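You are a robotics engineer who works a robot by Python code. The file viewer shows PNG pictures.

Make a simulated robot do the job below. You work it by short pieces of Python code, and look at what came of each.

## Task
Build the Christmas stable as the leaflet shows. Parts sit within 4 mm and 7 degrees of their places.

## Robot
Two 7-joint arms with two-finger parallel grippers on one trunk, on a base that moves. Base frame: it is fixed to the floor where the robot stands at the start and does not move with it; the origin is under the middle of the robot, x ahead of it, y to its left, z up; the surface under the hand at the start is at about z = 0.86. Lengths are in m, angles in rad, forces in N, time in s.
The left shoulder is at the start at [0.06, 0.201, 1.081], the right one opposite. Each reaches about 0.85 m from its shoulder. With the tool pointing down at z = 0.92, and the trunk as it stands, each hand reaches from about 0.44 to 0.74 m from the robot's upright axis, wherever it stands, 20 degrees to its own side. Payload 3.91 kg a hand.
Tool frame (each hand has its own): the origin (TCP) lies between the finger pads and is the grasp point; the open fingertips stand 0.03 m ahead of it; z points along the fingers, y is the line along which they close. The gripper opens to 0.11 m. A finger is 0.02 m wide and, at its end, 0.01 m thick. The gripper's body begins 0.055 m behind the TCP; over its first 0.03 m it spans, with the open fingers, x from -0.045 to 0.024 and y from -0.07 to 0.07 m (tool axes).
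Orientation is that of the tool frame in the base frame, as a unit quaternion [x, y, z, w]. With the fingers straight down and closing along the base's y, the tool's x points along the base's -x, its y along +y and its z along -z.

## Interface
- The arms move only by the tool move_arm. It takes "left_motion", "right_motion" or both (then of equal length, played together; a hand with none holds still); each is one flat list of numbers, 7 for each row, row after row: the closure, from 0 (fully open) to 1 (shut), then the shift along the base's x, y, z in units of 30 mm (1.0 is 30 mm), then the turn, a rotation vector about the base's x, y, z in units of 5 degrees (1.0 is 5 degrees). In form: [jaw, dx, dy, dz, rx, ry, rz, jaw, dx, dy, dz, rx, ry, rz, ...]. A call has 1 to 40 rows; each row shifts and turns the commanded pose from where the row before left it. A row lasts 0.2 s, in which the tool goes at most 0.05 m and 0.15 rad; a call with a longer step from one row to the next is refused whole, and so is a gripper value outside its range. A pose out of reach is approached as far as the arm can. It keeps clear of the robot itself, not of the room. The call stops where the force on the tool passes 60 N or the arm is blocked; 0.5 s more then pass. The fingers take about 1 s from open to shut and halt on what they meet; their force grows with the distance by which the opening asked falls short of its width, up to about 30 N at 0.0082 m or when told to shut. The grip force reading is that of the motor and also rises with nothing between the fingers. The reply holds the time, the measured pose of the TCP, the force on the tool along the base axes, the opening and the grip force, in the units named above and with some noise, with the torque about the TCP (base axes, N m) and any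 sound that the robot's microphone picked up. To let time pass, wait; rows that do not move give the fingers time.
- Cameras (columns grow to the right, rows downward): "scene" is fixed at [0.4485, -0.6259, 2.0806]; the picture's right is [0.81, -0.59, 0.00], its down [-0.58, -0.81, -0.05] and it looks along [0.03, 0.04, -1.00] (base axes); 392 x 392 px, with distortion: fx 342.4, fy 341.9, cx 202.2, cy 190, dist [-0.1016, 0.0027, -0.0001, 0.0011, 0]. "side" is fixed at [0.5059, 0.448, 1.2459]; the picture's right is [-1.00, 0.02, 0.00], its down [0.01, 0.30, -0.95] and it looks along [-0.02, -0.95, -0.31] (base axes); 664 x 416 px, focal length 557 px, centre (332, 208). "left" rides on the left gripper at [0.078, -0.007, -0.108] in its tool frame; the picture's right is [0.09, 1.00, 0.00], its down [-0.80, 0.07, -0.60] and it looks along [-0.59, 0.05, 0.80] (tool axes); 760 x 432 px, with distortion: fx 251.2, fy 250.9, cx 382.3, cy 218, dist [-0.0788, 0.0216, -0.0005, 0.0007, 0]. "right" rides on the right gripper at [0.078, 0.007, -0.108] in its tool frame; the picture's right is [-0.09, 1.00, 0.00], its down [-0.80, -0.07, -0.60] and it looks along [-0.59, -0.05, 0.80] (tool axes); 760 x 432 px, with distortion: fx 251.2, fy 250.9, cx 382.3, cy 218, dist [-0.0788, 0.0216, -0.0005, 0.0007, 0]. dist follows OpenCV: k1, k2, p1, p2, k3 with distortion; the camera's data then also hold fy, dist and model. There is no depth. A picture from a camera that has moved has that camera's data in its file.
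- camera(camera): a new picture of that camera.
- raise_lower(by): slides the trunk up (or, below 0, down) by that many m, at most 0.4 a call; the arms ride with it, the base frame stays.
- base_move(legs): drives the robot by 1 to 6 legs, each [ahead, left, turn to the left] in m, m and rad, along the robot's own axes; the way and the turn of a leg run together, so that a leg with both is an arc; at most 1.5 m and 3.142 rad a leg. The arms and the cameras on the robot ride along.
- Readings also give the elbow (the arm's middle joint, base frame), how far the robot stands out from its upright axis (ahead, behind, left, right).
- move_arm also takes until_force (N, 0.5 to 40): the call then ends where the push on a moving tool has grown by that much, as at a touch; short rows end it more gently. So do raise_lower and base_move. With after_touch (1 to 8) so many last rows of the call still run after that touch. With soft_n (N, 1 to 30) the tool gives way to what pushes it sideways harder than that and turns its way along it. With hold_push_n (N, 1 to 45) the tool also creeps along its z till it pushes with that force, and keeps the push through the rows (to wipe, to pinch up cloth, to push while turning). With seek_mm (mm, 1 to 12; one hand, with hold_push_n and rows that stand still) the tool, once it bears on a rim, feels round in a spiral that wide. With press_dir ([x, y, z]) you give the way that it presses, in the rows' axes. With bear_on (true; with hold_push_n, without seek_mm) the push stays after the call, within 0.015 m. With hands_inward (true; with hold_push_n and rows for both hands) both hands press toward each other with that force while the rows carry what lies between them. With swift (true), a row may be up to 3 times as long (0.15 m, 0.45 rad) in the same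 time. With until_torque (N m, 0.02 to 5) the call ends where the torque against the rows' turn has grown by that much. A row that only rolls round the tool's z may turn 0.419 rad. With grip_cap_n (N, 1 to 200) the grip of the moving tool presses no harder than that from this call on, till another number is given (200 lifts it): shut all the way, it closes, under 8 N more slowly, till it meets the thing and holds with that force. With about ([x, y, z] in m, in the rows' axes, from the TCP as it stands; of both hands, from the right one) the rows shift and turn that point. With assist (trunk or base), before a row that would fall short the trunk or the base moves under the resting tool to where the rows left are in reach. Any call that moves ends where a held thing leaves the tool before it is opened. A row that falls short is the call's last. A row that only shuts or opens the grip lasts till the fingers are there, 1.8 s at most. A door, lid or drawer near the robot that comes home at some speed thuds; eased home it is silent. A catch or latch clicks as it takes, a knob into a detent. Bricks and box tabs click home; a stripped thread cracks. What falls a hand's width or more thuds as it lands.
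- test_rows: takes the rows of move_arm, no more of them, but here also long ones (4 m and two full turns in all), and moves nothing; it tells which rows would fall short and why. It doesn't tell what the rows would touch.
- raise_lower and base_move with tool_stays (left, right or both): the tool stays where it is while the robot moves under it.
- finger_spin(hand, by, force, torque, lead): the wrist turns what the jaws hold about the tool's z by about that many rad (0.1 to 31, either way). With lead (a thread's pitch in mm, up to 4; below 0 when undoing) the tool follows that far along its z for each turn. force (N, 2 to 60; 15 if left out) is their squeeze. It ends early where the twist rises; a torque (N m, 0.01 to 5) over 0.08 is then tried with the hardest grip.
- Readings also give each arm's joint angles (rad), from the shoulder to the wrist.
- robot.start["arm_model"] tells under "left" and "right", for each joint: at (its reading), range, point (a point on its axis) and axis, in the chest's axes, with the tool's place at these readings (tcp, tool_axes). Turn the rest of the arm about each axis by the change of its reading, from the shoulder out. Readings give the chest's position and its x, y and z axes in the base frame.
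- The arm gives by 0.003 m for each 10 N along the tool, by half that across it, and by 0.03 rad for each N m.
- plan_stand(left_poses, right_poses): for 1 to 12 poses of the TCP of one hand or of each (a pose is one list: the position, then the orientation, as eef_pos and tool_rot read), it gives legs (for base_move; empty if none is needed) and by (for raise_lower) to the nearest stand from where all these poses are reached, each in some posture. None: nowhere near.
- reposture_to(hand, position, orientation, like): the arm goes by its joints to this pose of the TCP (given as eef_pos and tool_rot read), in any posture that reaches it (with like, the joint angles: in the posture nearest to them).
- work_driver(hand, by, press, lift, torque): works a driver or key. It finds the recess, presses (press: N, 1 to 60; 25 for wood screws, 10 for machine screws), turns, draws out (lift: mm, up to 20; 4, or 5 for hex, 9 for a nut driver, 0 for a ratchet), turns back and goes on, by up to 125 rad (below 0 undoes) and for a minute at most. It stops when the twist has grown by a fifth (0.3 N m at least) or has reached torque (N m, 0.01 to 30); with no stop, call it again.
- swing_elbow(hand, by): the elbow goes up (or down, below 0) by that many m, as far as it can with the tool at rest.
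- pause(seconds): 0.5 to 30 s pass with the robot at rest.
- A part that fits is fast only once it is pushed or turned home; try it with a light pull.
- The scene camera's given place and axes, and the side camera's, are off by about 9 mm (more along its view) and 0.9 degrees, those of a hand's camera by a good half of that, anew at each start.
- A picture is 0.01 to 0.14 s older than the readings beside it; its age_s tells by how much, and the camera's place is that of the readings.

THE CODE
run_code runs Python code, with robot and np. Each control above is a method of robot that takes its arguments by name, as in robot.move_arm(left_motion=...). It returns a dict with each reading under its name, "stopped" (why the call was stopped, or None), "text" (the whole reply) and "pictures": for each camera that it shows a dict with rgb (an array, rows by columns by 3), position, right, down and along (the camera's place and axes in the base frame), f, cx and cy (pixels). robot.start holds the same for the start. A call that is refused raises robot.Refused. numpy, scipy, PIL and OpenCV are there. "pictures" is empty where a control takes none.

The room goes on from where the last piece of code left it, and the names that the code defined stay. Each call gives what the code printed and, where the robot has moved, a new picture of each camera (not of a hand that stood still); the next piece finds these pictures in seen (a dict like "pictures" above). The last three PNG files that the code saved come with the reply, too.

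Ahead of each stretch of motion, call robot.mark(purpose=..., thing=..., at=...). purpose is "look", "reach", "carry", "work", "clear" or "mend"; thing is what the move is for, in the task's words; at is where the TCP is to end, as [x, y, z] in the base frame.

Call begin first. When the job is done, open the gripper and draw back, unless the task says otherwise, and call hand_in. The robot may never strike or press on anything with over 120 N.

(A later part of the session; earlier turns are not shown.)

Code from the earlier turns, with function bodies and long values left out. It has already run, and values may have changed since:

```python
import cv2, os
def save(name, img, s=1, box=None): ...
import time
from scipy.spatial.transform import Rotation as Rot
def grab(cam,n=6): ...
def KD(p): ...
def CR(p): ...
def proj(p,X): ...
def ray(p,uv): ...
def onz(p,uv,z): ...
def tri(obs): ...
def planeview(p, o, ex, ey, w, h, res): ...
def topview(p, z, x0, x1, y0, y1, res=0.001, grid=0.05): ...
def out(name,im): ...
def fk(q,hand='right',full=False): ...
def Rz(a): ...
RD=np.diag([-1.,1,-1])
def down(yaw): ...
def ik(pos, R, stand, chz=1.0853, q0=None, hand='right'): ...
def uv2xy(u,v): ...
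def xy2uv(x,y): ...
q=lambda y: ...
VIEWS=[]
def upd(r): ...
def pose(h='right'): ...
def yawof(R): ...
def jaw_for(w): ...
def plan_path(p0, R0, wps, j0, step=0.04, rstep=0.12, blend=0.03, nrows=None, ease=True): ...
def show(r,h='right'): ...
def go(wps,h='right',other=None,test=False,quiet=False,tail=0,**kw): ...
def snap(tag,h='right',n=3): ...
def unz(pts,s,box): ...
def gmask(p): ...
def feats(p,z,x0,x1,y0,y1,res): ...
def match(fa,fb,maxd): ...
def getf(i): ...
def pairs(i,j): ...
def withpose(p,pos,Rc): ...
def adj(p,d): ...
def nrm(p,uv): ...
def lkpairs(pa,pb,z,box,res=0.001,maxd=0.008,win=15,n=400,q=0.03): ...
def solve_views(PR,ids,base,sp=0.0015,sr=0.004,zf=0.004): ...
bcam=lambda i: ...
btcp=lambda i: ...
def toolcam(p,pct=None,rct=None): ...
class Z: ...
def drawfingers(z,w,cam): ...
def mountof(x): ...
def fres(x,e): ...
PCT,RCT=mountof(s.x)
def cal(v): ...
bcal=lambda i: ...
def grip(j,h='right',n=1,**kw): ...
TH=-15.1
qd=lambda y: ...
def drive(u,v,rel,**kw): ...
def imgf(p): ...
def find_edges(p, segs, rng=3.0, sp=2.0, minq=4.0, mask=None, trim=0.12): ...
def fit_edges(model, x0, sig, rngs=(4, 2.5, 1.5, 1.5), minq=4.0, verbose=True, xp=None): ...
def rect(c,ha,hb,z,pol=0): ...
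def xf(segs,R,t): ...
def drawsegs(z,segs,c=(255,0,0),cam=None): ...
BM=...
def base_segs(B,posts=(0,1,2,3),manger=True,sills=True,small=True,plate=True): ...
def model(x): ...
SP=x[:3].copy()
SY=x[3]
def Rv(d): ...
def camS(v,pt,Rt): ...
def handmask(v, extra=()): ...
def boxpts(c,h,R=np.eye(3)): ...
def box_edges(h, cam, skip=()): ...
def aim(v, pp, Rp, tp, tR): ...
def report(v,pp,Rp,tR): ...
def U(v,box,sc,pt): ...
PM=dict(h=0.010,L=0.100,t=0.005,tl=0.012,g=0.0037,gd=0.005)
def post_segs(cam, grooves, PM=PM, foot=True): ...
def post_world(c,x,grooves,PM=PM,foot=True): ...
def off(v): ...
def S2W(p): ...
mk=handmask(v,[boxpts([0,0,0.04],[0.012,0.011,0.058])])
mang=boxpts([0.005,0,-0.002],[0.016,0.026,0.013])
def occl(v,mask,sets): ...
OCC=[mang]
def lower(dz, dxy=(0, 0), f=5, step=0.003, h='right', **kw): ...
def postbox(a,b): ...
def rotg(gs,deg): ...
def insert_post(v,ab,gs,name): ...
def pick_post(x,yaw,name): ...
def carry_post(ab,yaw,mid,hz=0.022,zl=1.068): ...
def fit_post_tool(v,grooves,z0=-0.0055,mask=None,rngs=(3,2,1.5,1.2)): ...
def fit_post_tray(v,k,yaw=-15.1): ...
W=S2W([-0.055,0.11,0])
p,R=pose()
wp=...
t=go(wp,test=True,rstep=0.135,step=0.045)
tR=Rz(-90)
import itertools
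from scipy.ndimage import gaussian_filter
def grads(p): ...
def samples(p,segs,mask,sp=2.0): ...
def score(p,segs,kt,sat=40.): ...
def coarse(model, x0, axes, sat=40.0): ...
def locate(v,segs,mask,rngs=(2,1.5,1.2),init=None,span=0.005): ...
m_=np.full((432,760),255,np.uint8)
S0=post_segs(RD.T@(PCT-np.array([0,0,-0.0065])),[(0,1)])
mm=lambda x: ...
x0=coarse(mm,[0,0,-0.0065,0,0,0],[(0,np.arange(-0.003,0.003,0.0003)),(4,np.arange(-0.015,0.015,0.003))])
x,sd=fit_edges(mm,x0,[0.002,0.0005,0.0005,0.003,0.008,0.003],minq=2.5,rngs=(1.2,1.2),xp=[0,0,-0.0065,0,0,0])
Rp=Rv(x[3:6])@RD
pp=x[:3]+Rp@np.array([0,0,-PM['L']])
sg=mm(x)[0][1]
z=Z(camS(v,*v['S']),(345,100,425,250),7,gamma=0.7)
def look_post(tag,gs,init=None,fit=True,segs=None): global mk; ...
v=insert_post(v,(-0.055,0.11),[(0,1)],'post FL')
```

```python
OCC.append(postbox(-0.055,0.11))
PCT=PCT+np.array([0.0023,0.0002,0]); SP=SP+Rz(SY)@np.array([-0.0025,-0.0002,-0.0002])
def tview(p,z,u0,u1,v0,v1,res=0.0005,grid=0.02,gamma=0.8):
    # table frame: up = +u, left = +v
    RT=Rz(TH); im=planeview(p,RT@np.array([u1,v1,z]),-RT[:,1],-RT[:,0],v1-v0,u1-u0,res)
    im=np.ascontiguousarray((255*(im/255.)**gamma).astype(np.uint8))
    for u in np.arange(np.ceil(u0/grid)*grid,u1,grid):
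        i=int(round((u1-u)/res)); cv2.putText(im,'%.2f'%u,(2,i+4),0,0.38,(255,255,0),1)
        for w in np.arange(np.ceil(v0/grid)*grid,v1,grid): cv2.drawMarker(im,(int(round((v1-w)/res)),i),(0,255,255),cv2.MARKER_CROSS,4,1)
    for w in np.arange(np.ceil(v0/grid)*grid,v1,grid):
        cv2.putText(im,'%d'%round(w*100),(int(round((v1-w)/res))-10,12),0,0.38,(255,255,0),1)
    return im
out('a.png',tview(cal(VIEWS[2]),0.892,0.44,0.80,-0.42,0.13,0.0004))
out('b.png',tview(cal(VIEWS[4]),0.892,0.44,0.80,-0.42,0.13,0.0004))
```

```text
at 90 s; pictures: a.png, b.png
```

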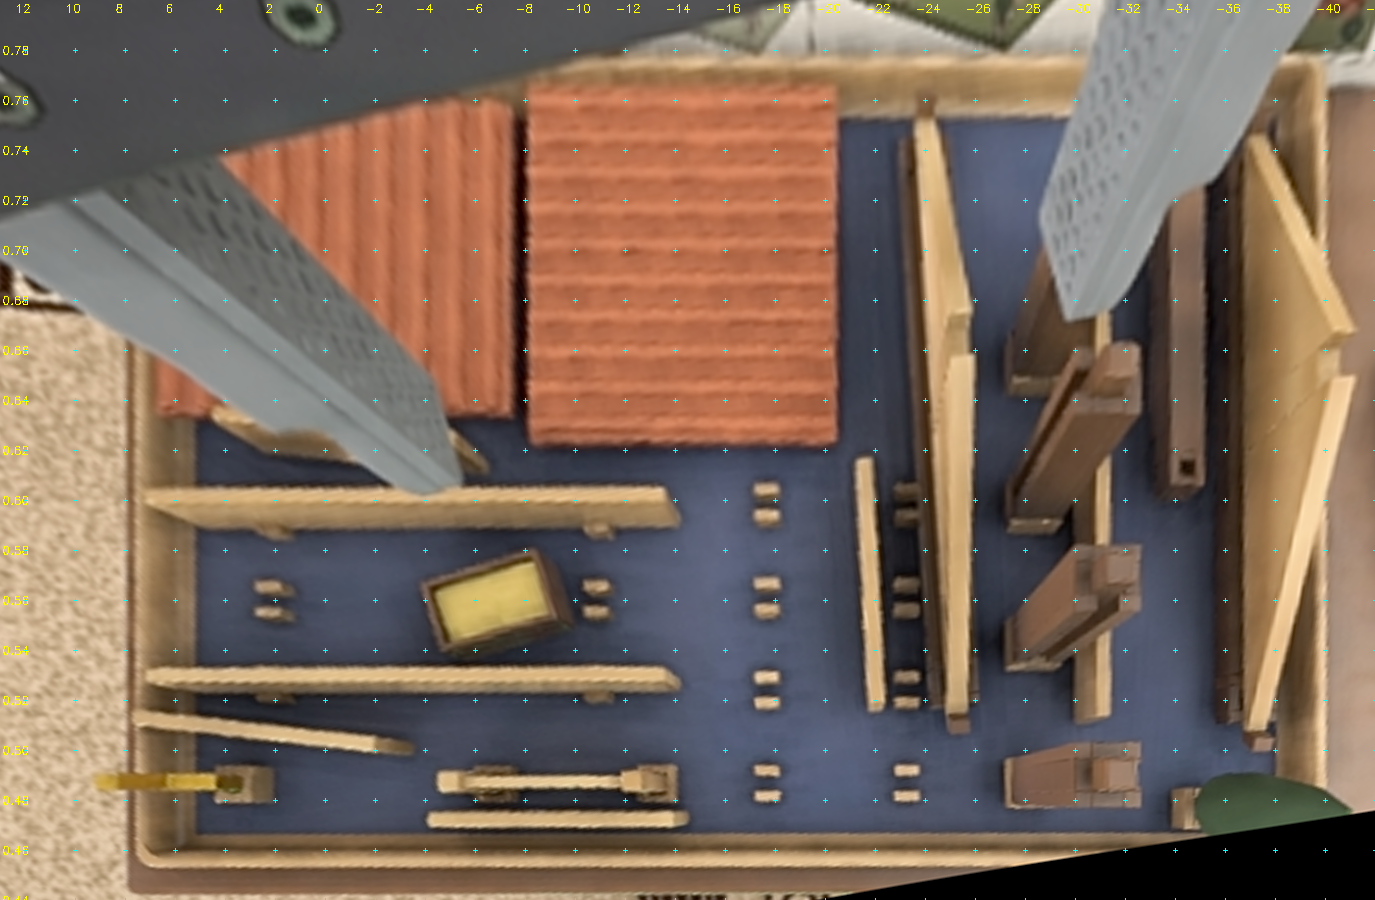

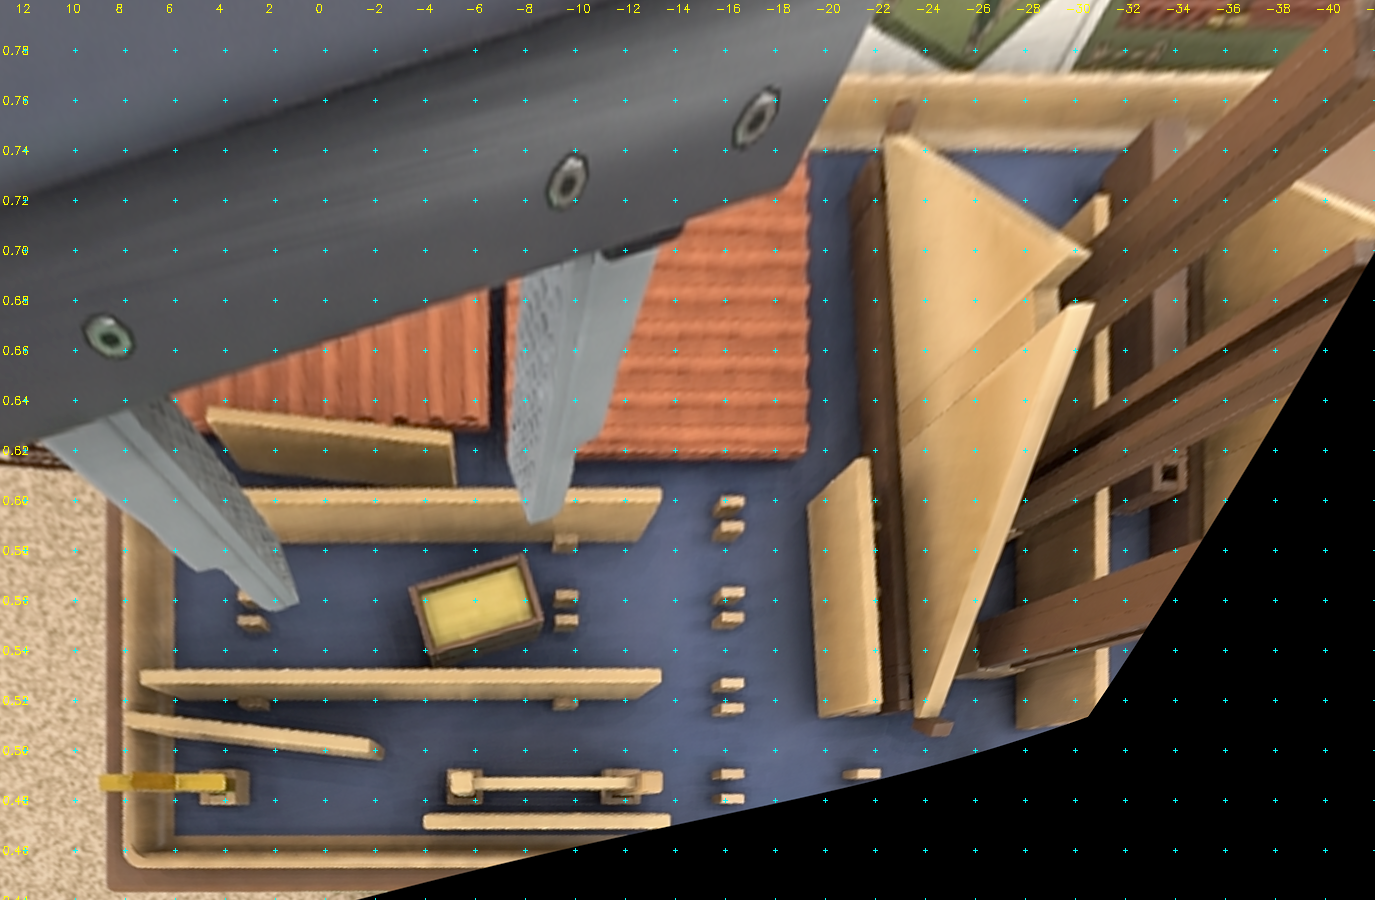

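```python
def T2W(u,v,z): return np.array([*uv2xy(u,v),z])
def plank_segs(cam,L,T,H,bottom=True):
    # origin: middle of the top face, x along the plank
    S=[]
    for s in box_edges([L/2,T/2,H/2],cam+np.array([0,0,H/2])):
        a,b=s[0]-[0,0,H/2],s[1]-[0,0,H/2]
        if not bottom and a[2]<-H/2 and b[2]<-H/2: continue
        S.append((a,b,0))
    return S
PL={'l1':[0.617,-0.311,0,0.208],'s1':[0.566,-0.218,2.8,0.098]}
ids=[2,4,12,18,19,28,29]
CV={i:cal(VIEWS[i]) for i in ids}
for i in ids: imgf(CV[i]); grads(CV[i])
use={'l1':[2,18,28,29,12],'s1':[2,4,12,18,19]}
MK={i:handmask(VIEWS[i]) for i in ids}
def model(x):
    o=[]
    for n,i in enumerate(ids):
        c=adj(CV[i],x[11+6*n:17+6*n]); S=[]
        for m,k in enumerate(PL):
            if i in use[k]:
                u,w,yw,L=x[3+4*m:7+4*m]; R=Rz(TH+yw); t=T2W(u,w,x[0]); cam=Rz(TH+PL[k][2]).T@(CV[i]['position']-T2W(*PL[k][:2],0.892))
                S+=xf(plank_segs(cam,L,x[1],x[2]),R,t)
        o.append((c,S,MK[i]))
    return o
x0=np.r_[0.892,0.0058,0.03,PL['l1'],PL['s1'],np.zeros(6*len(ids))]
sig=np.r_[0.002,0.001,0.002,[0.002,0.002,1,0.002]*2,([0.0008]*3+[0.002]*3)*len(ids)]
x,sd=fit_edges(model,x0,sig,rngs=(2.5,2,1.5,1.2),minq=5); print(x[:11],sd[:11]); print(x[11:].reshape(-1,6)*1000)
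M=model(x)
drawsegs(Z(M[3][0],(250,20,530,200),5),M[3][1]).save('a.png');drawsegs(Z(M[5][0],(200,80,450,160),6),M[5][1]).save('b.png')
```

```text
n 1144 med 0.17 in 0.93
[ 0.8935  0.0059  0.031   0.6159 -0.3095  0.2793  0.2071  0.5664 -0.2173  3.15    0.0977] [0.0007 0.     0.0002 0.0004 0.0004 0.0588 0.0006 0.0004 0.0004 0.0707 0.0003]
[[-0.5135  0.6714 -0.0823  1.0627  1.2447  0.6357]
 [-0.6954  0.0274  1.0092  0.5154  0.4736 -0.3182]
 [ 0.732   0.1667 -0.5457  1.0774 -0.6816 -0.7527]
 [ 0.4232 -0.7215 -0.1815 -2.3085 -1.1391  0.6872]
 [ 0.2419 -0.4312 -0.4233 -1.4556 -0.2519  0.5965]
 [ 0.1197  0.1715 -0.0049  0.8339 -0.0266 -0.8497]
 [-0.2901 -0.2444 -0.0086  0.9903  0.4385 -0.4865]]
at 90 s; pictures: a.png, b.png
```

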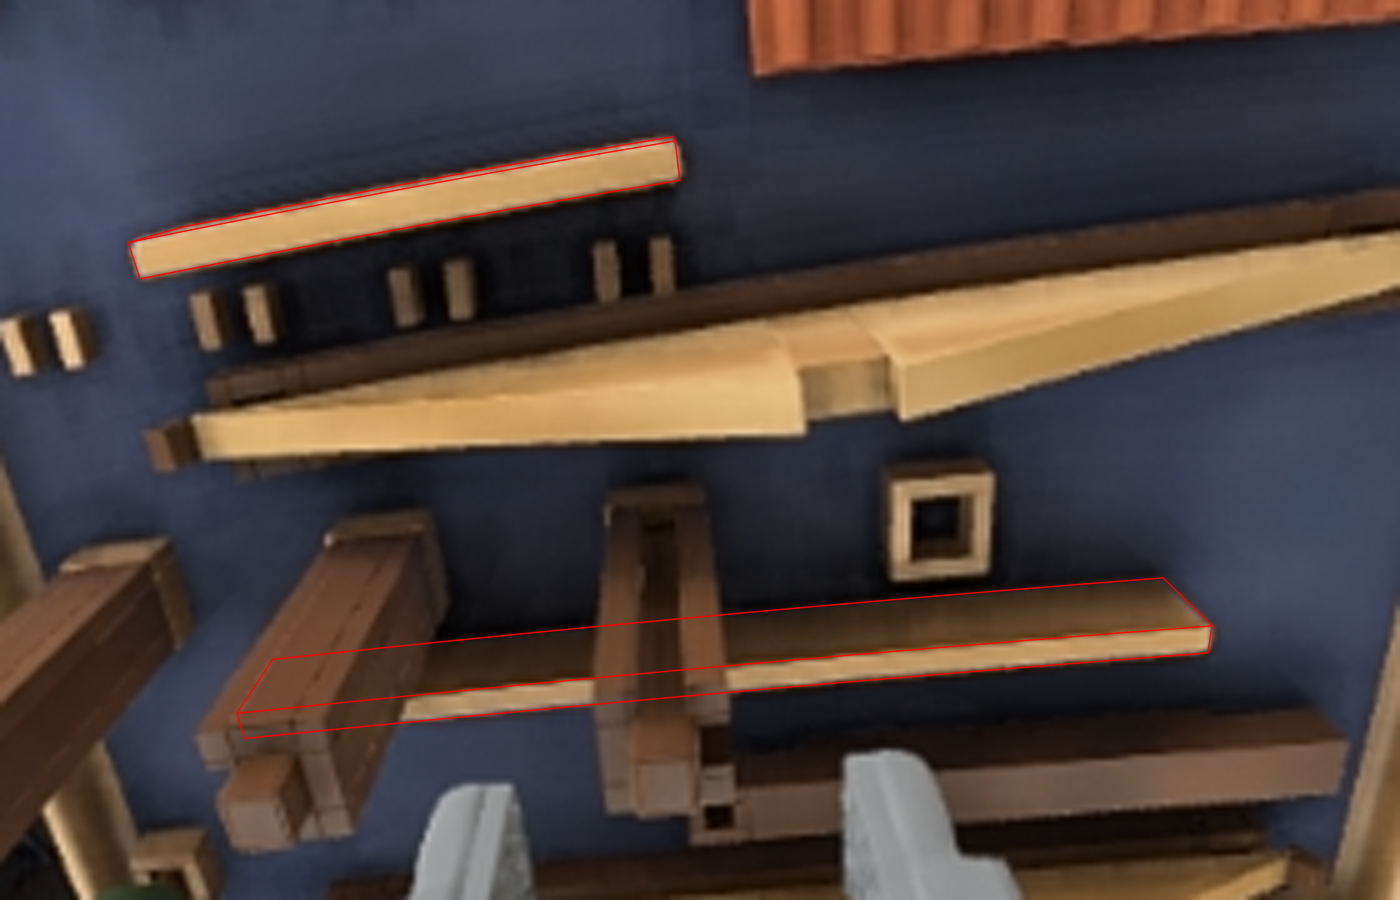

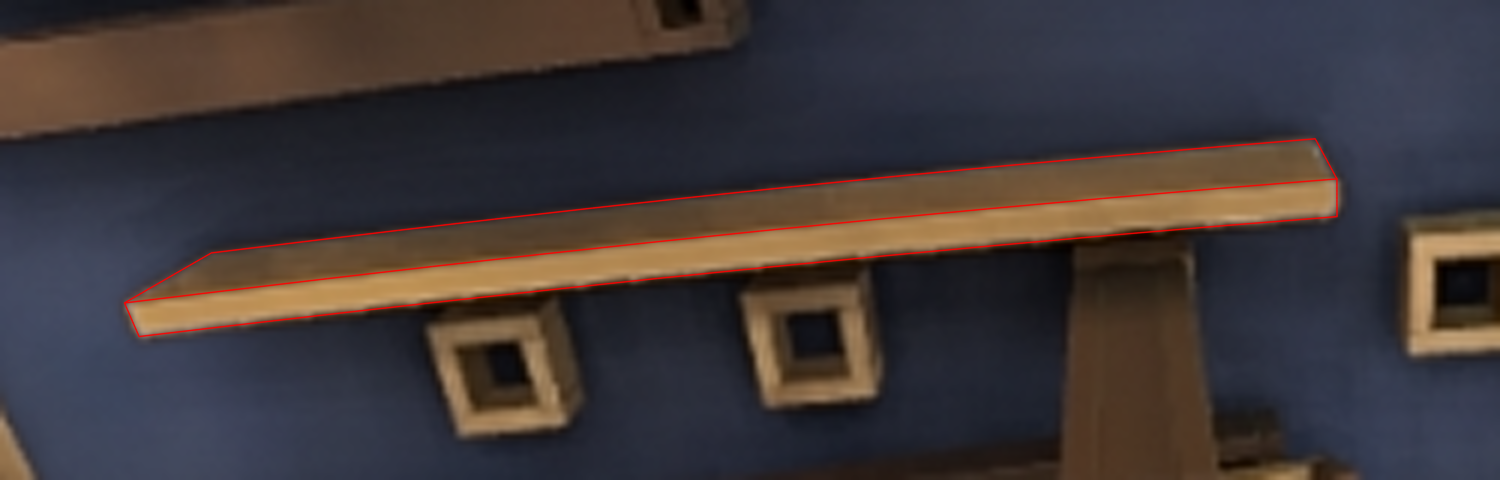

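```python
PL={'l1':[0.6159,-0.3095,0.28,0.208],'s1':[0.5664,-0.2173,3.15,0.098],'s2':[0.472,-0.0885,90,0.098],'s3':[0.5075,0.029,83.5,0.098],'s4':[0.630,-0.003,84.5,0.098],'l2':[0.529,-0.031,90,0.208],'l3':[0.602,-0.031,90,0.208]}
PT,PH,PZ=0.0058,0.0315,0.8935
def plank_grasp(k,yaw,offc,par=None):
    # TCP over plank k, offc towards the camera's side; yaw = tool yaw
    u,w,yw,L=par if par is not None else PL[k]; c=T2W(u,w,PZ)
    y=TH+yw; y=y+180*round((yaw-y)/180); R=down(y)
    return c+R[:,0]*offc+[0,0,0.013],R
def fit_plank_tray(v,k,span=0.004):
    c=cal(v); imgf(c); grads(c); mk=handmask(v); u,w,yw,L=PL[k]
    S0=plank_segs(Rz(TH+yw).T@(c['position']-T2W(u,w,PZ)),L,PT,PH,bottom=False)
    mm=lambda x:[(c,xf(S0,Rz(TH+x[2]),T2W(x[0],x[1],x[3])),mk)]
    g=np.arange(-span,span+1e-6,0.0005)
    x0=coarse(mm,[u,w,yw,PZ],[(0,g),(1,g)])
    x,sd=fit_edges(mm,x0,[0.003,0.003,1.0,0.0005],minq=4,rngs=(2,1.5,1.2)); print(k,x,sd)
    uu=proj(c,T2W(u,w,PZ)).astype(int); drawsegs(Z(c,(260,0,520,265),4.5,gamma=0.8),mm(x)[0][1]).save('a.png')
    return [x[0],x[1],x[2],L]
p,R=pose()
robot.mark(purpose='clear',thing='front left post',at=[float(p[0]),float(p[1]),1.04])
grip(jaw_for(0.042))
g,Rg=plank_grasp('s1',-15,0.010)
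wp=[([p[0],p[1],1.02],None,None),([p[0],p[1]+0.02,1.05],None,None),([0.48,-0.50,1.04],down(-35),jaw_for(0.02)),([g[0],g[1],1.0],Rg,jaw_for(0.017)),([g[0],g[1],0.95],Rg,jaw_for(0.017))]
t=go(wp,test=True); assert 'every row' in t['text']
robot.mark(purpose='reach',thing='short wall plank',at=[float(a) for a in g])
r=go(wp,step=0.045,blend=0.025,tail=1)
v=snap('above s1')
par=fit_plank_tray(v,'s1')
```

```text
right t 91.4 stop None pos [ 0.4844 -0.8585  0.9758] yaw -102.75 tilt [ 0.72 -0.16] F [-0.07, -0.22, 0.84] T [-0.01, 0.0, 0.02] w 0.0419 g 0.1
   >> right joints allow a turn about the tool's z of: [2.269, -5.061]
19 rows: every row is in reach
right t 96.0 stop None pos [ 0.4792 -0.3553  0.9508] yaw -12.29 tilt [-0.24 -0.09] F [0.2, -0.6, 0.3] T [0.01, 0.01, -0.03] w 0.0175 g 0.1
   >> right joints allow a turn about the tool's z of: [2.269, -4.363]
view 33 above s1 cam in tool [ 0.0763  0.0064 -0.1094]
n 107 med 0.38 in 1.00
s1 [ 0.5665 -0.2174  3.3135  0.8936] [0.0002 0.0001 0.0885 0.0004]
at 96 s; pictures: scene, right, side, a.png
```

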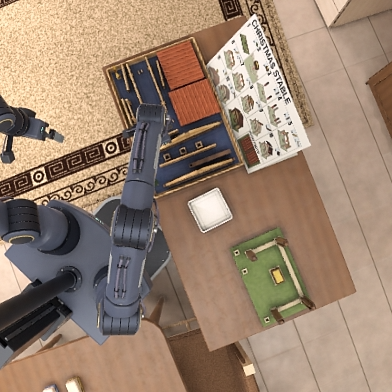

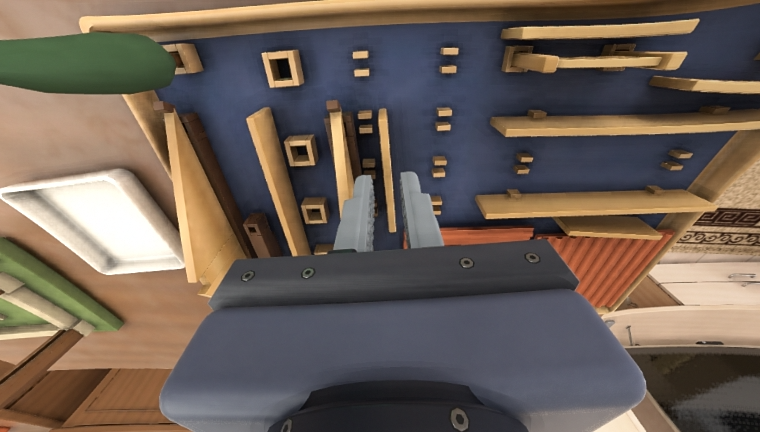

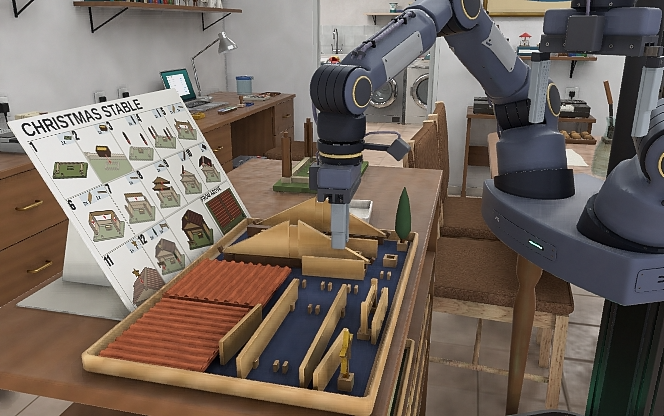

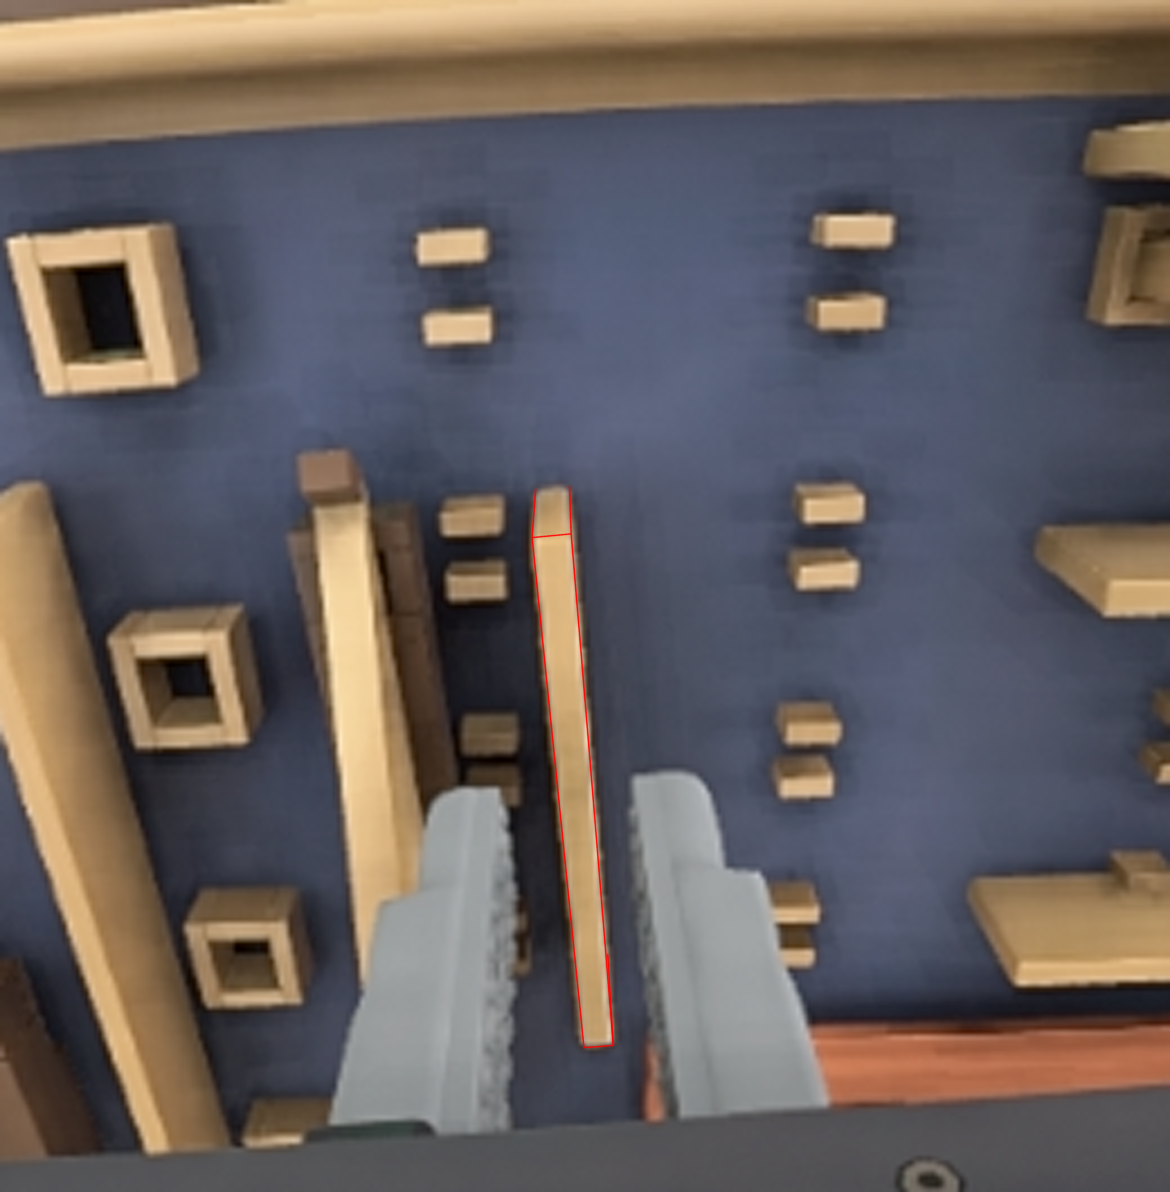

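```python
def roff(v):
    c=cal(v); p,R=pose(); return p-c['tcp'],R@c['R'].T
def pick_plank(k,yaw,offc,par,shift=(0,0,0)):
    g,Rg=plank_grasp(k,yaw,offc,par); o,dR=roff(VIEWS[-1]); g=g+o+np.array(shift); Rg=dR@Rg
    r=go([(g+[0,0,0.022],Rg,None),(g,Rg,None)],step=0.015,blend=0.008,tail=1)
    v=snap('at '+k); Z(v,(300,60,470,265),5,gamma=0.8).save('a.png')
    assert abs(r['right_wrist_force'][2])<3
    r=grip(1.0); return snap(k+' gripped')
v=pick_plank('s1',-15,0.010,par)
Z(v,(300,60,470,265),5,gamma=0.8).save('b.png')
W=S2W([-0.010,0.11,0.13])
robot.mark(purpose='carry',thing='short wall plank',at=[float(W[0]),float(W[1]),0.93])
p,R=pose()
wp=[(p+[0,0,0.03],None,None),([p[0],p[1],1.02],None,None),([0.51,-0.6,1.06],down(SY),None),([W[0],W[1]+0.03,1.062],down(SY),None),([W[0],W[1],1.055],down(SY),None)]
t=go(wp,test=True); assert 'every row' in t['text']
r=go(wp,step=0.045,blend=0.025,tail=2)
v=snap('s1 high')
Z(v,(250,0,520,265),4.5,gamma=0.8).save('c.png')
```

```text
right t 97.4 stop None pos [ 0.4798 -0.3558  0.9067] yaw -11.71 tilt [0.25 0.2 ] F [0.4, -0.1, 0.1] T [0.0, -0.02, 0.03] w 0.0175 g 0.1
   >> right joints allow a turn about the tool's z of: [2.269, -4.363]
view 34 at s1 cam in tool [ 0.0764  0.0065 -0.1072]
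right t 98.6 stop None pos [ 0.48   -0.3554  0.9068] yaw -11.71 tilt [0.26 0.32] F [-0.13, 0.05, 0.1] T [0.02, -0.05, -0.01] w 0.0049 g 29.7
   >> right joints allow a turn about the tool's z of: [2.269, -4.363]
view 35 s1 gripped cam in tool [ 0.0766  0.0065 -0.1071]
18 rows: every row is in reach
right t 103.1 stop None pos [ 0.5265 -0.8679  1.052 ] yaw -12.74 tilt [-0.01 -0.11] F [0.16, 0.03, -0.07] T [0.01, -0.01, 0.01] w 0.0049 g 30.0
   >> right joints allow a turn about the tool's z of: [3.665, -3.316]
view 36 s1 high cam in tool [ 0.0758  0.0058 -0.1091]
at 103 s; pictures: scene, right, side, a.png, b.png, c.png
```

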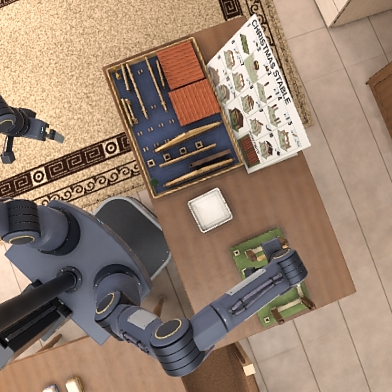

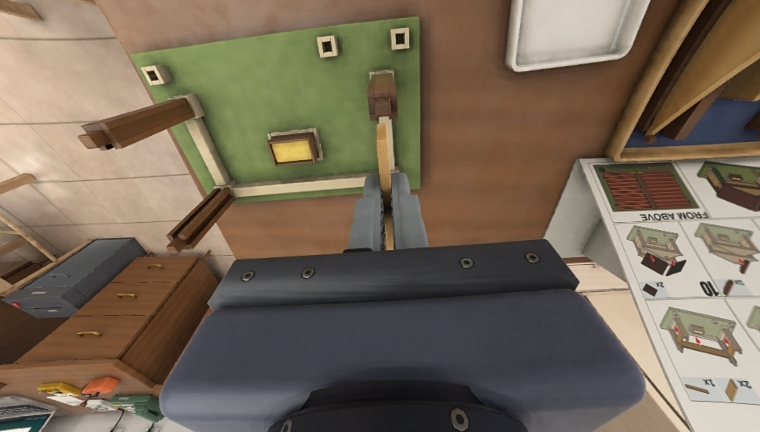

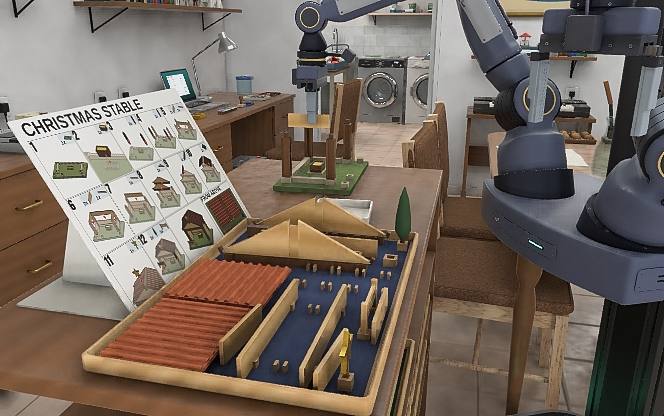

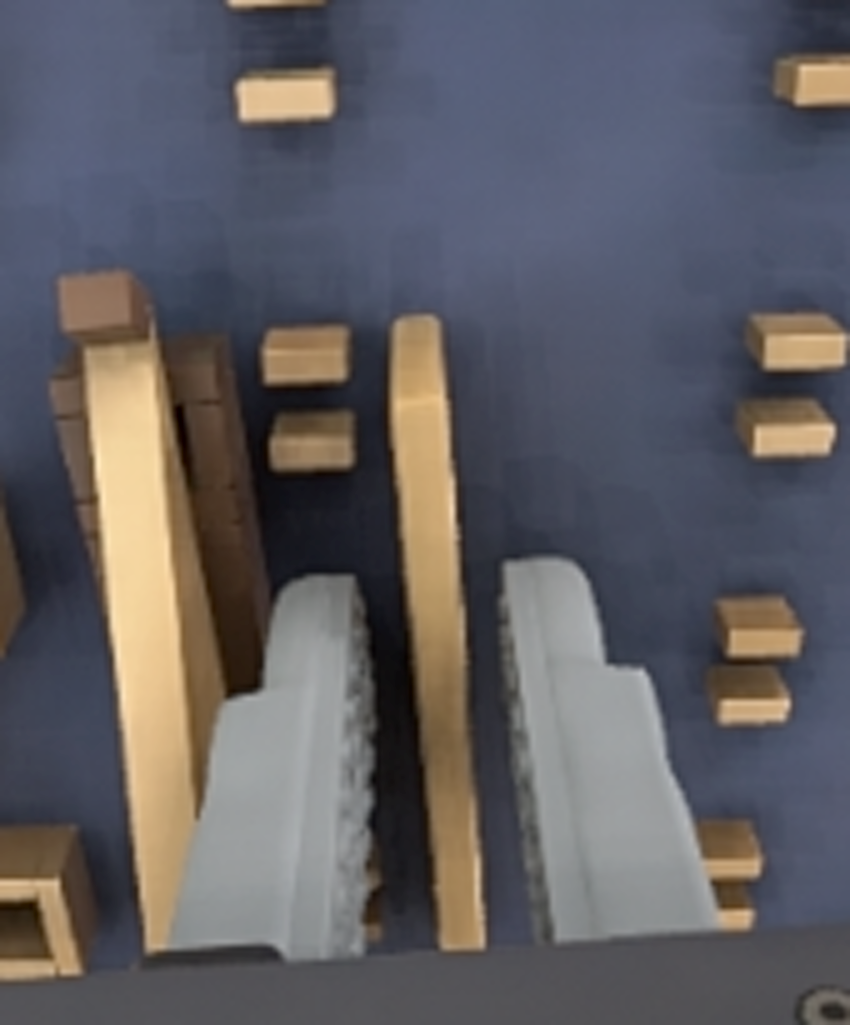

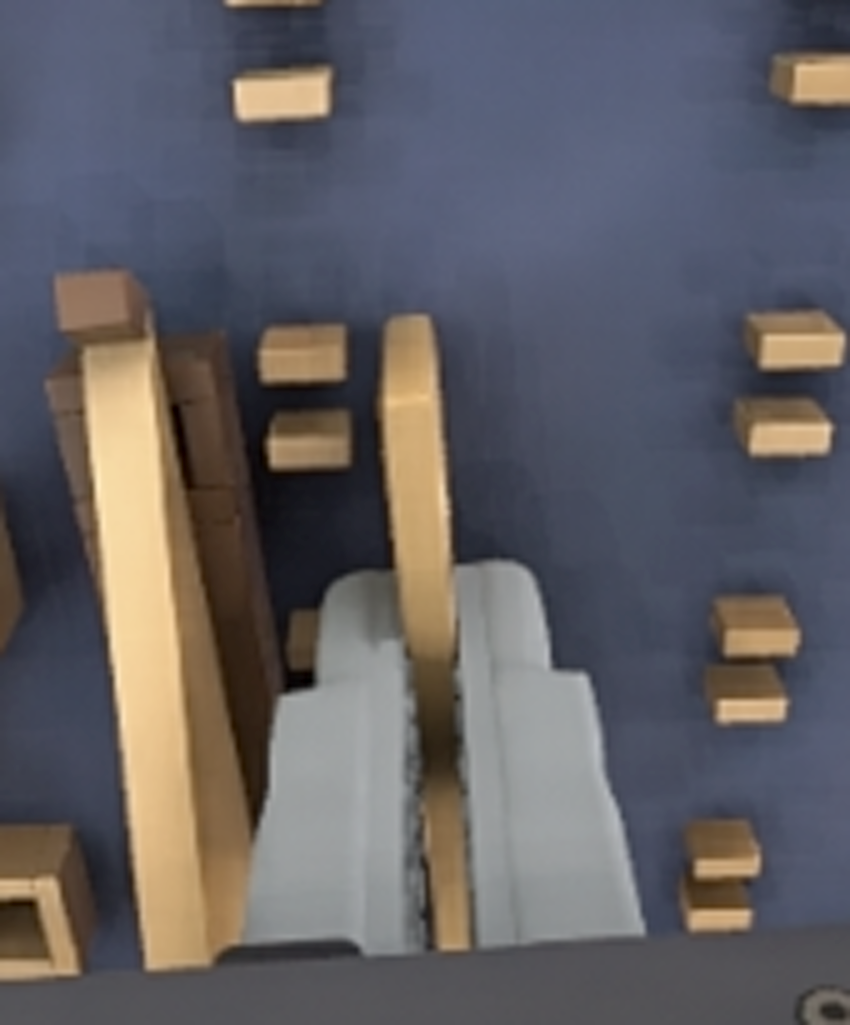

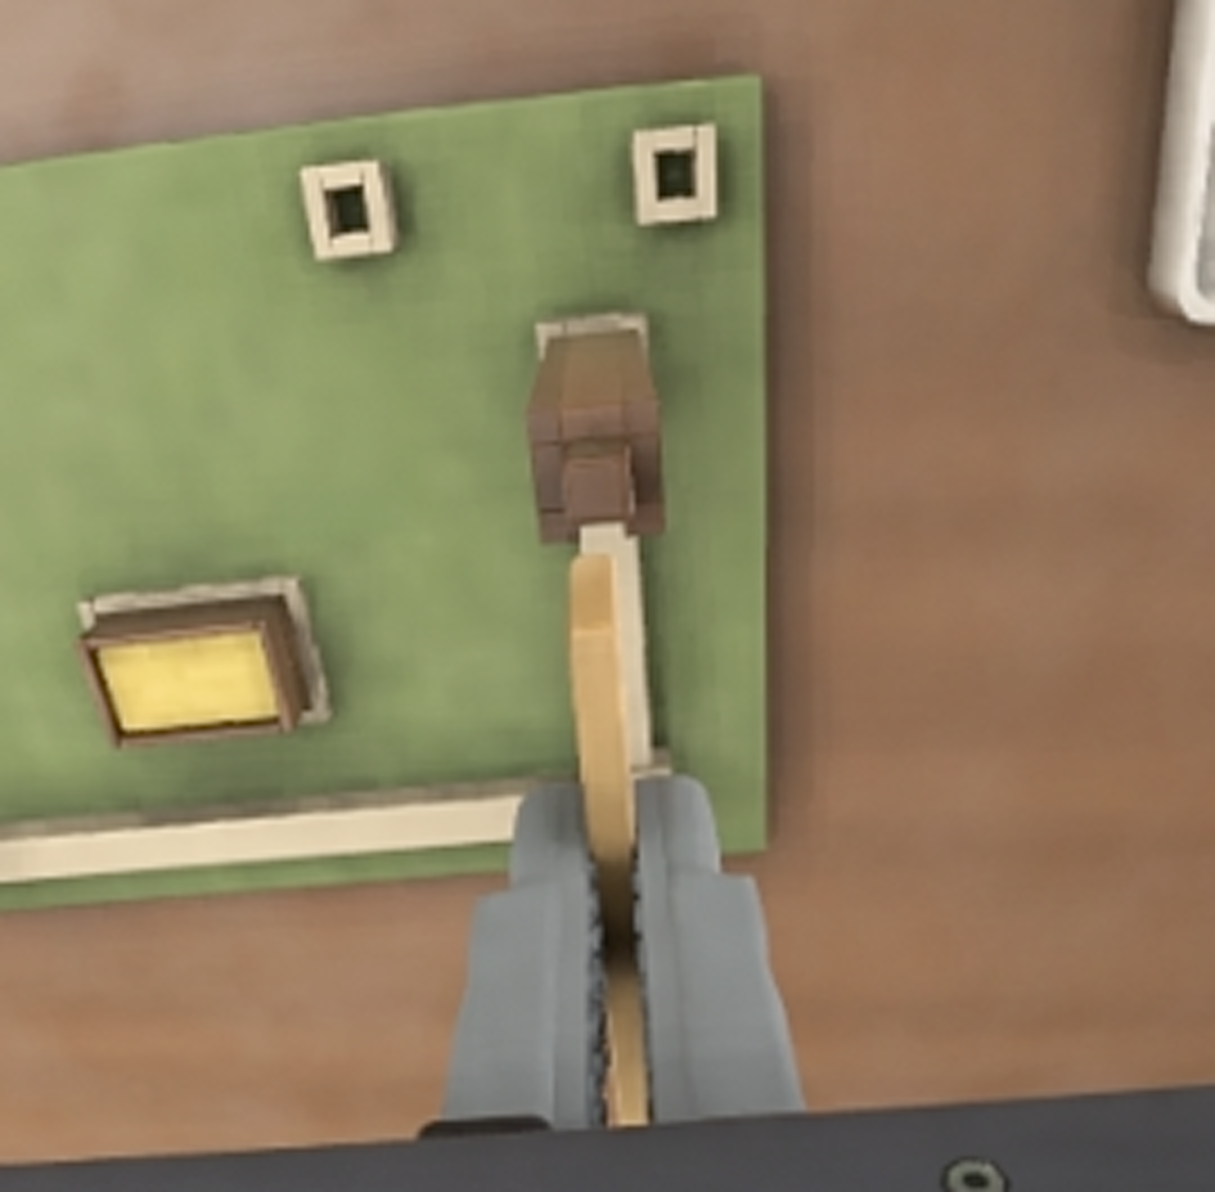

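```python
def fit_plank_tool(views,L,offc,z0=0.0132,T=0.0062,name='c.png',pitch_sd=0.006):
    # plank frame: origin middle of top face; x = -tool x, z = -tool z
    xp=np.array([-offc,0,z0,0,0,0,T]); cam=RD.T@(PCT-xp[:3])
    m=np.full((432,760),255,np.uint8); m[168:214]=0; m[244:]=0
    for v in views: imgf(v); grads(v)
    def mm(x):
        T=x[6]; e=L/2
        S=[(np.array([-e,s*T/2,0]),np.array([e,s*T/2,0]),0) for s in(-1,1)]+[(np.array([-e,s*T/2,0]),np.array([-e,s*T/2,-PH]),0) for s in(-1,1)]
        S+=[(np.array([-e,-T/2,z]),np.array([-e,T/2,z]),0) for z in(0,-PH)]
        S=xf(S,Rv(x[3:6])@RD,x[:3]); return [(toolcam(v),S,m) for v in views]
    x0=coarse(mm,xp,[(0,np.arange(-0.003,0.0031,0.0003)),(1,np.arange(-0.001,0.0011,0.00025))])
    x,sd=fit_edges(mm,x0,[0.003,0.0005,0.0006,0.005,pitch_sd,0.004,0.0005],minq=2,rngs=(1.5,1.2,1.2),xp=xp)
    print('plank top mid',x[:3]*1000,'rot',np.degrees(x[3:6]),'T',x[6]*1000,'sd',sd[:3]*1000,np.degrees(sd[3:6]))
    R=Rv(x[3:6])@RD; sg=mm(x)[0][1]
    out(name,np.hstack([drawsegs(Z(toolcam(v),(360,10 if L>0.15 else 90,410,255),6,gamma=0.8),sg,(0,255,255)).im for v in views]))
    return x[:3]+R@np.array([0,0,-PH]),R,sg
pp,Rp,sg=fit_plank_tool([VIEWS[35],VIEWS[36]],0.098,0.010)
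PS={'BL':[0.055,0.11,[(-1,0),(0,-1)]],'BR':[0.055,-0.11,[(-1,0),(0,1)]],'FL':[-0.055,0.11,[(1,0)]],'FR':[-0.055,-0.11,[(1,0)]]}
def heldmask(v,L,offc): return handmask(v,[boxpts([-offc,0,0.029],[L/2+0.001,0.004,0.018])])
def fit_posts(v,names,mask):
    c=camS(v,*v['S']); o={}
    for k in names:
        a,b,gs=PS[k]; S0=post_segs(c['position']-np.array([a,b,PM['L']]),gs,foot=False)
        mm=lambda x:[(c,xf(S0,Rv([x[3],x[4],0])@Rz(x[2]),np.array([x[0],x[1],PM['L']])),mask)]
        g=np.arange(-0.002,0.0021,0.0005); x0=coarse(mm,[a,b,0,0,0],[(0,g),(1,g)])
        x,sd=fit_edges(mm,x0,[0.002,0.002,2,0.005,0.005],minq=2,rngs=(1.5,1.2),xp=[a,b,0,0,0],verbose=False); o[k]=(x,mm(x)[0][1])
        print(k,np.round(x[:2]*1000,2),'yaw %.1f'%x[2],'tilt',np.round(np.degrees(x[3:]),2),'sd',np.round(sd[:2]*1000,2))
    return o
mk=heldmask(v,0.098,0.010); tR=np.eye(3)
locate(v,base_segs(BM,manger=False),occl(v,mk,OCC)); report(v,pp,Rp,tR)
o=fit_posts(v,['FL','FR','BR'],mk)
z=Z(camS(v,*v['S']),(70,10,440,260),4,gamma=0.7); drawsegs(z,base_segs(BM)); drawsegs(z,sum([a[1] for a in o.values()],[]),(0,255,0)); z.save('a.png')
```

```text
n 100 med 0.14 in 0.95
plank top mid [-9.4076  0.1785 13.3083] rot [ 0.0632 -0.2666  0.1027] T 6.058843085027765 sd [0.1998 0.0525 0.5914] [0.2149 0.2259 0.0831]
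n 399 med 0.11 in 0.93
tool in S [-11.5    108.6852 167.8706] yaw 0.02 tilt [ 0.1751 -0.5291] corr [-1.8  0.1  1. ] [ 0.25 -0.36 -0.03] sd [0.31 0.24 0.25]
part in S [ -1.53 108.97 123.15] rot err [ 0.11 -0.8  -0.09]
FL [-55.61 110.03] yaw 0.6 tilt [ 0.31 -0.23] sd [0.08 0.1 ]
FR [ -56.04 -108.5 ] yaw 0.9 tilt [-0.05 -0.35] sd [0.06 0.1 ]
BR [  53.66 -109.13] yaw 0.8 tilt [-0.   -0.26] sd [0.14 0.19]
at 103 s; pictures: c.png, a.png
```

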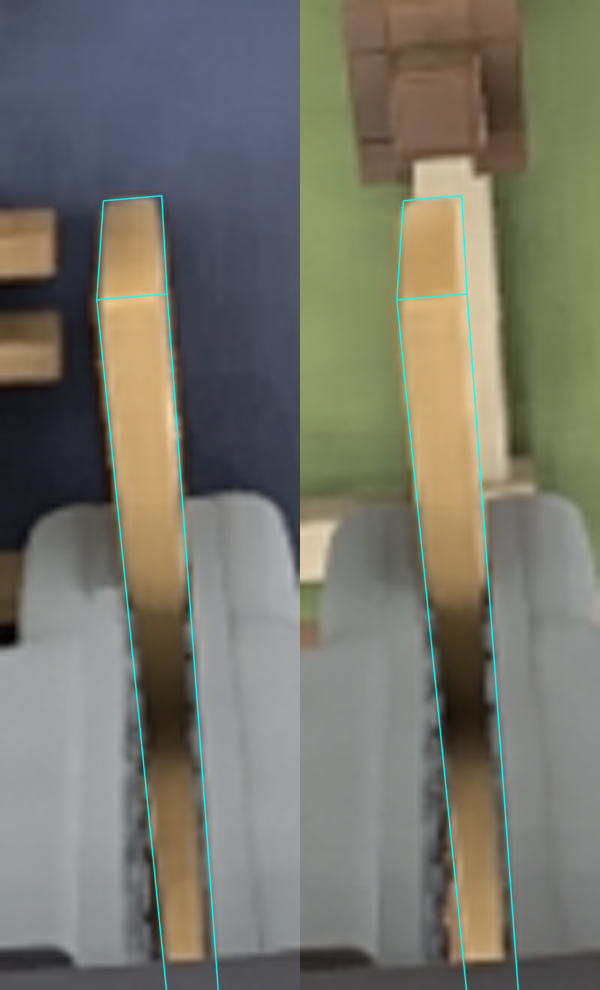

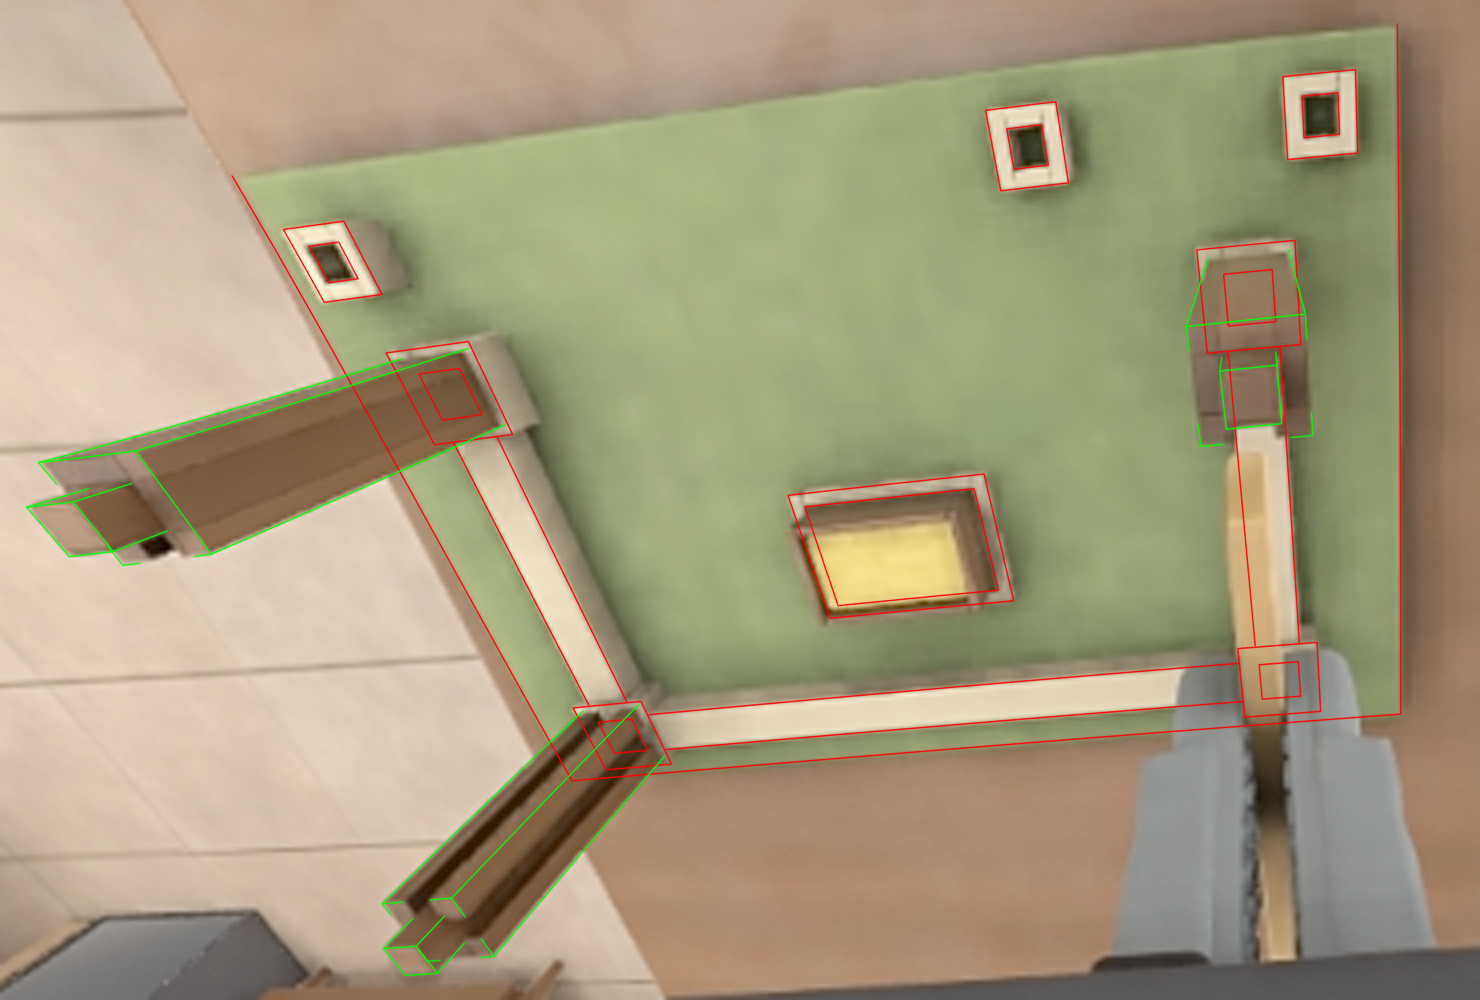

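```python
ids=[9,15,20,22,25,27,30,32,36]
seen_posts={9:[],15:[],20:['BL'],22:['BL'],25:['BR'],27:['BR'],30:['BL'],32:['BL'],36:['FL','FR','BR']}
names=list(PS); RS=Rz(SY)
def p0R0(v):
    c=cal(v); return RS.T@(c['tcp']-SP),RS.T@c['R']
INIT={i:p0R0(VIEWS[i]) for i in ids}
HM={i:(heldmask(VIEWS[i],0.098,0.01) if i==36 else handmask(VIEWS[i],[boxpts([-0.0015,0,0.035],[0.016,0.026,0.013])] if i==9 else [boxpts([0,0,0.04],[0.013,0.011,0.058])])) for i in ids}
BMK={i:occl(VIEWS[i],HM[i],([] if i==9 else [mang])+[postbox(*PS[k][:2]) for k in seen_posts[i]]) for i in ids}
bk=['zp','pb','pa1','zs','sw','tb','ta','zf']
def model(x):
    P_=dict(PM,L=x[0],t=x[1],tl=x[2],h=x[3]); B=dict(BM); B.update(zip(bk,x[16:16+len(bk)])); BS=base_segs(B,manger=False); o=[]
    for n,i in enumerate(ids):
        d=x[16+len(bk)+6*n:][:6]; c=camS(VIEWS[i],INIT[i][0]+d[:3],Rv(d[3:])@INIT[i][1]); c0=camS(VIEWS[i],*INIT[i])
        o.append((c,BS,BMK[i])); S=[]
        for k in seen_posts[i]:
            a,b,yw=x[4+3*names.index(k):][:3]
            S+=xf(post_segs(c0['position']-np.array([*PS[k][:2],0.098]),PS[k][2],P_,foot=False),Rz(yw),np.array([a,b,x[0]]))
        if S: o.append((c,S,HM[i]))
    return o
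d0=[]
for i in ids:
    pt,Rt=VIEWS[i]['S']
    if i<33: pt=pt-Rt@np.array([0.0023,0.0002,0])
    d0+=list(pt-INIT[i][0])+list(Rot.from_matrix(Rt@INIT[i][1].T).as_rotvec())
xp=np.r_[0.098,PM['t'],PM['tl'],0.01,sum([[*PS[k][:2],0] for k in names],[]),[BM[k] for k in bk],np.zeros(6*len(ids))]
x0=xp.copy(); x0[16+len(bk):]=d0
sig=np.r_[0.002,0.0005,0.001,0.0003,[0.0006,0.0006,1]*4,[0.0007]*len(bk),([0.0015]*3+[0.003]*3)*len(ids)]
t0=time.time(); x,sd=fit_edges(model,x0,sig,rngs=(2,1.5,1.2),minq=3,xp=xp); print(time.time()-t0)
print(x[:4]*1000,sd[:4]*1000); print(x[4:16].reshape(4,3)*[1000,1000,1]); print(dict(zip(bk,np.round(x[16:16+len(bk)]*1000,2).tolist())))
D=x[16+len(bk):].reshape(-1,6); print(np.c_[ids,D[:,:3]*1000,np.degrees(D[:,3:])])
```

```text
n 4340 med 0.11 in 0.99
38.65096879005432
[96.9619  4.5615 11.6411  9.8693] [0.1051 0.0207 0.0583 0.0113]
[[  54.9164  110.1807    0.0814]
 [  54.6955 -109.944     0.2705]
 [ -54.8186  109.9665    0.2177]
 [ -55.2229 -110.0503    0.2985]]
{'zp': -14.96, 'pb': 149.81, 'pa1': 79.48, 'zs': -0.99, 'sw': 6.86, 'tb': -125.18, 'ta': -89.03, 'zf': -0.81}
[[ 9.     -0.089   0.08   -0.074   0.1087 -0.0033 -0.0687]
 [15.      1.5573  0.6305  0.4489  0.0006  0.1384 -0.0639]
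 [20.      0.7275 -1.0043  0.2763  0.1369  0.0018 -0.1129]
 [22.      0.2537  0.8318  0.2843  0.1234 -0.0014 -0.0775]
 [25.     -0.4873 -0.1875 -0.3505  0.0401  0.0787  0.0714]
 [27.     -0.6252 -0.2956  0.4038  0.0695  0.1926  0.0968]
 [30.     -0.3501  0.6434 -0.1885 -0.0285 -0.2093 -0.0076]
 [32.     -0.4228  0.373   0.2044 -0.0333 -0.1379  0.0913]
 [36.     -0.8552  0.1183  1.0617  0.2698 -0.0527 -0.0116]]
at 103 s; pictures: none, as the robot has not moved
```

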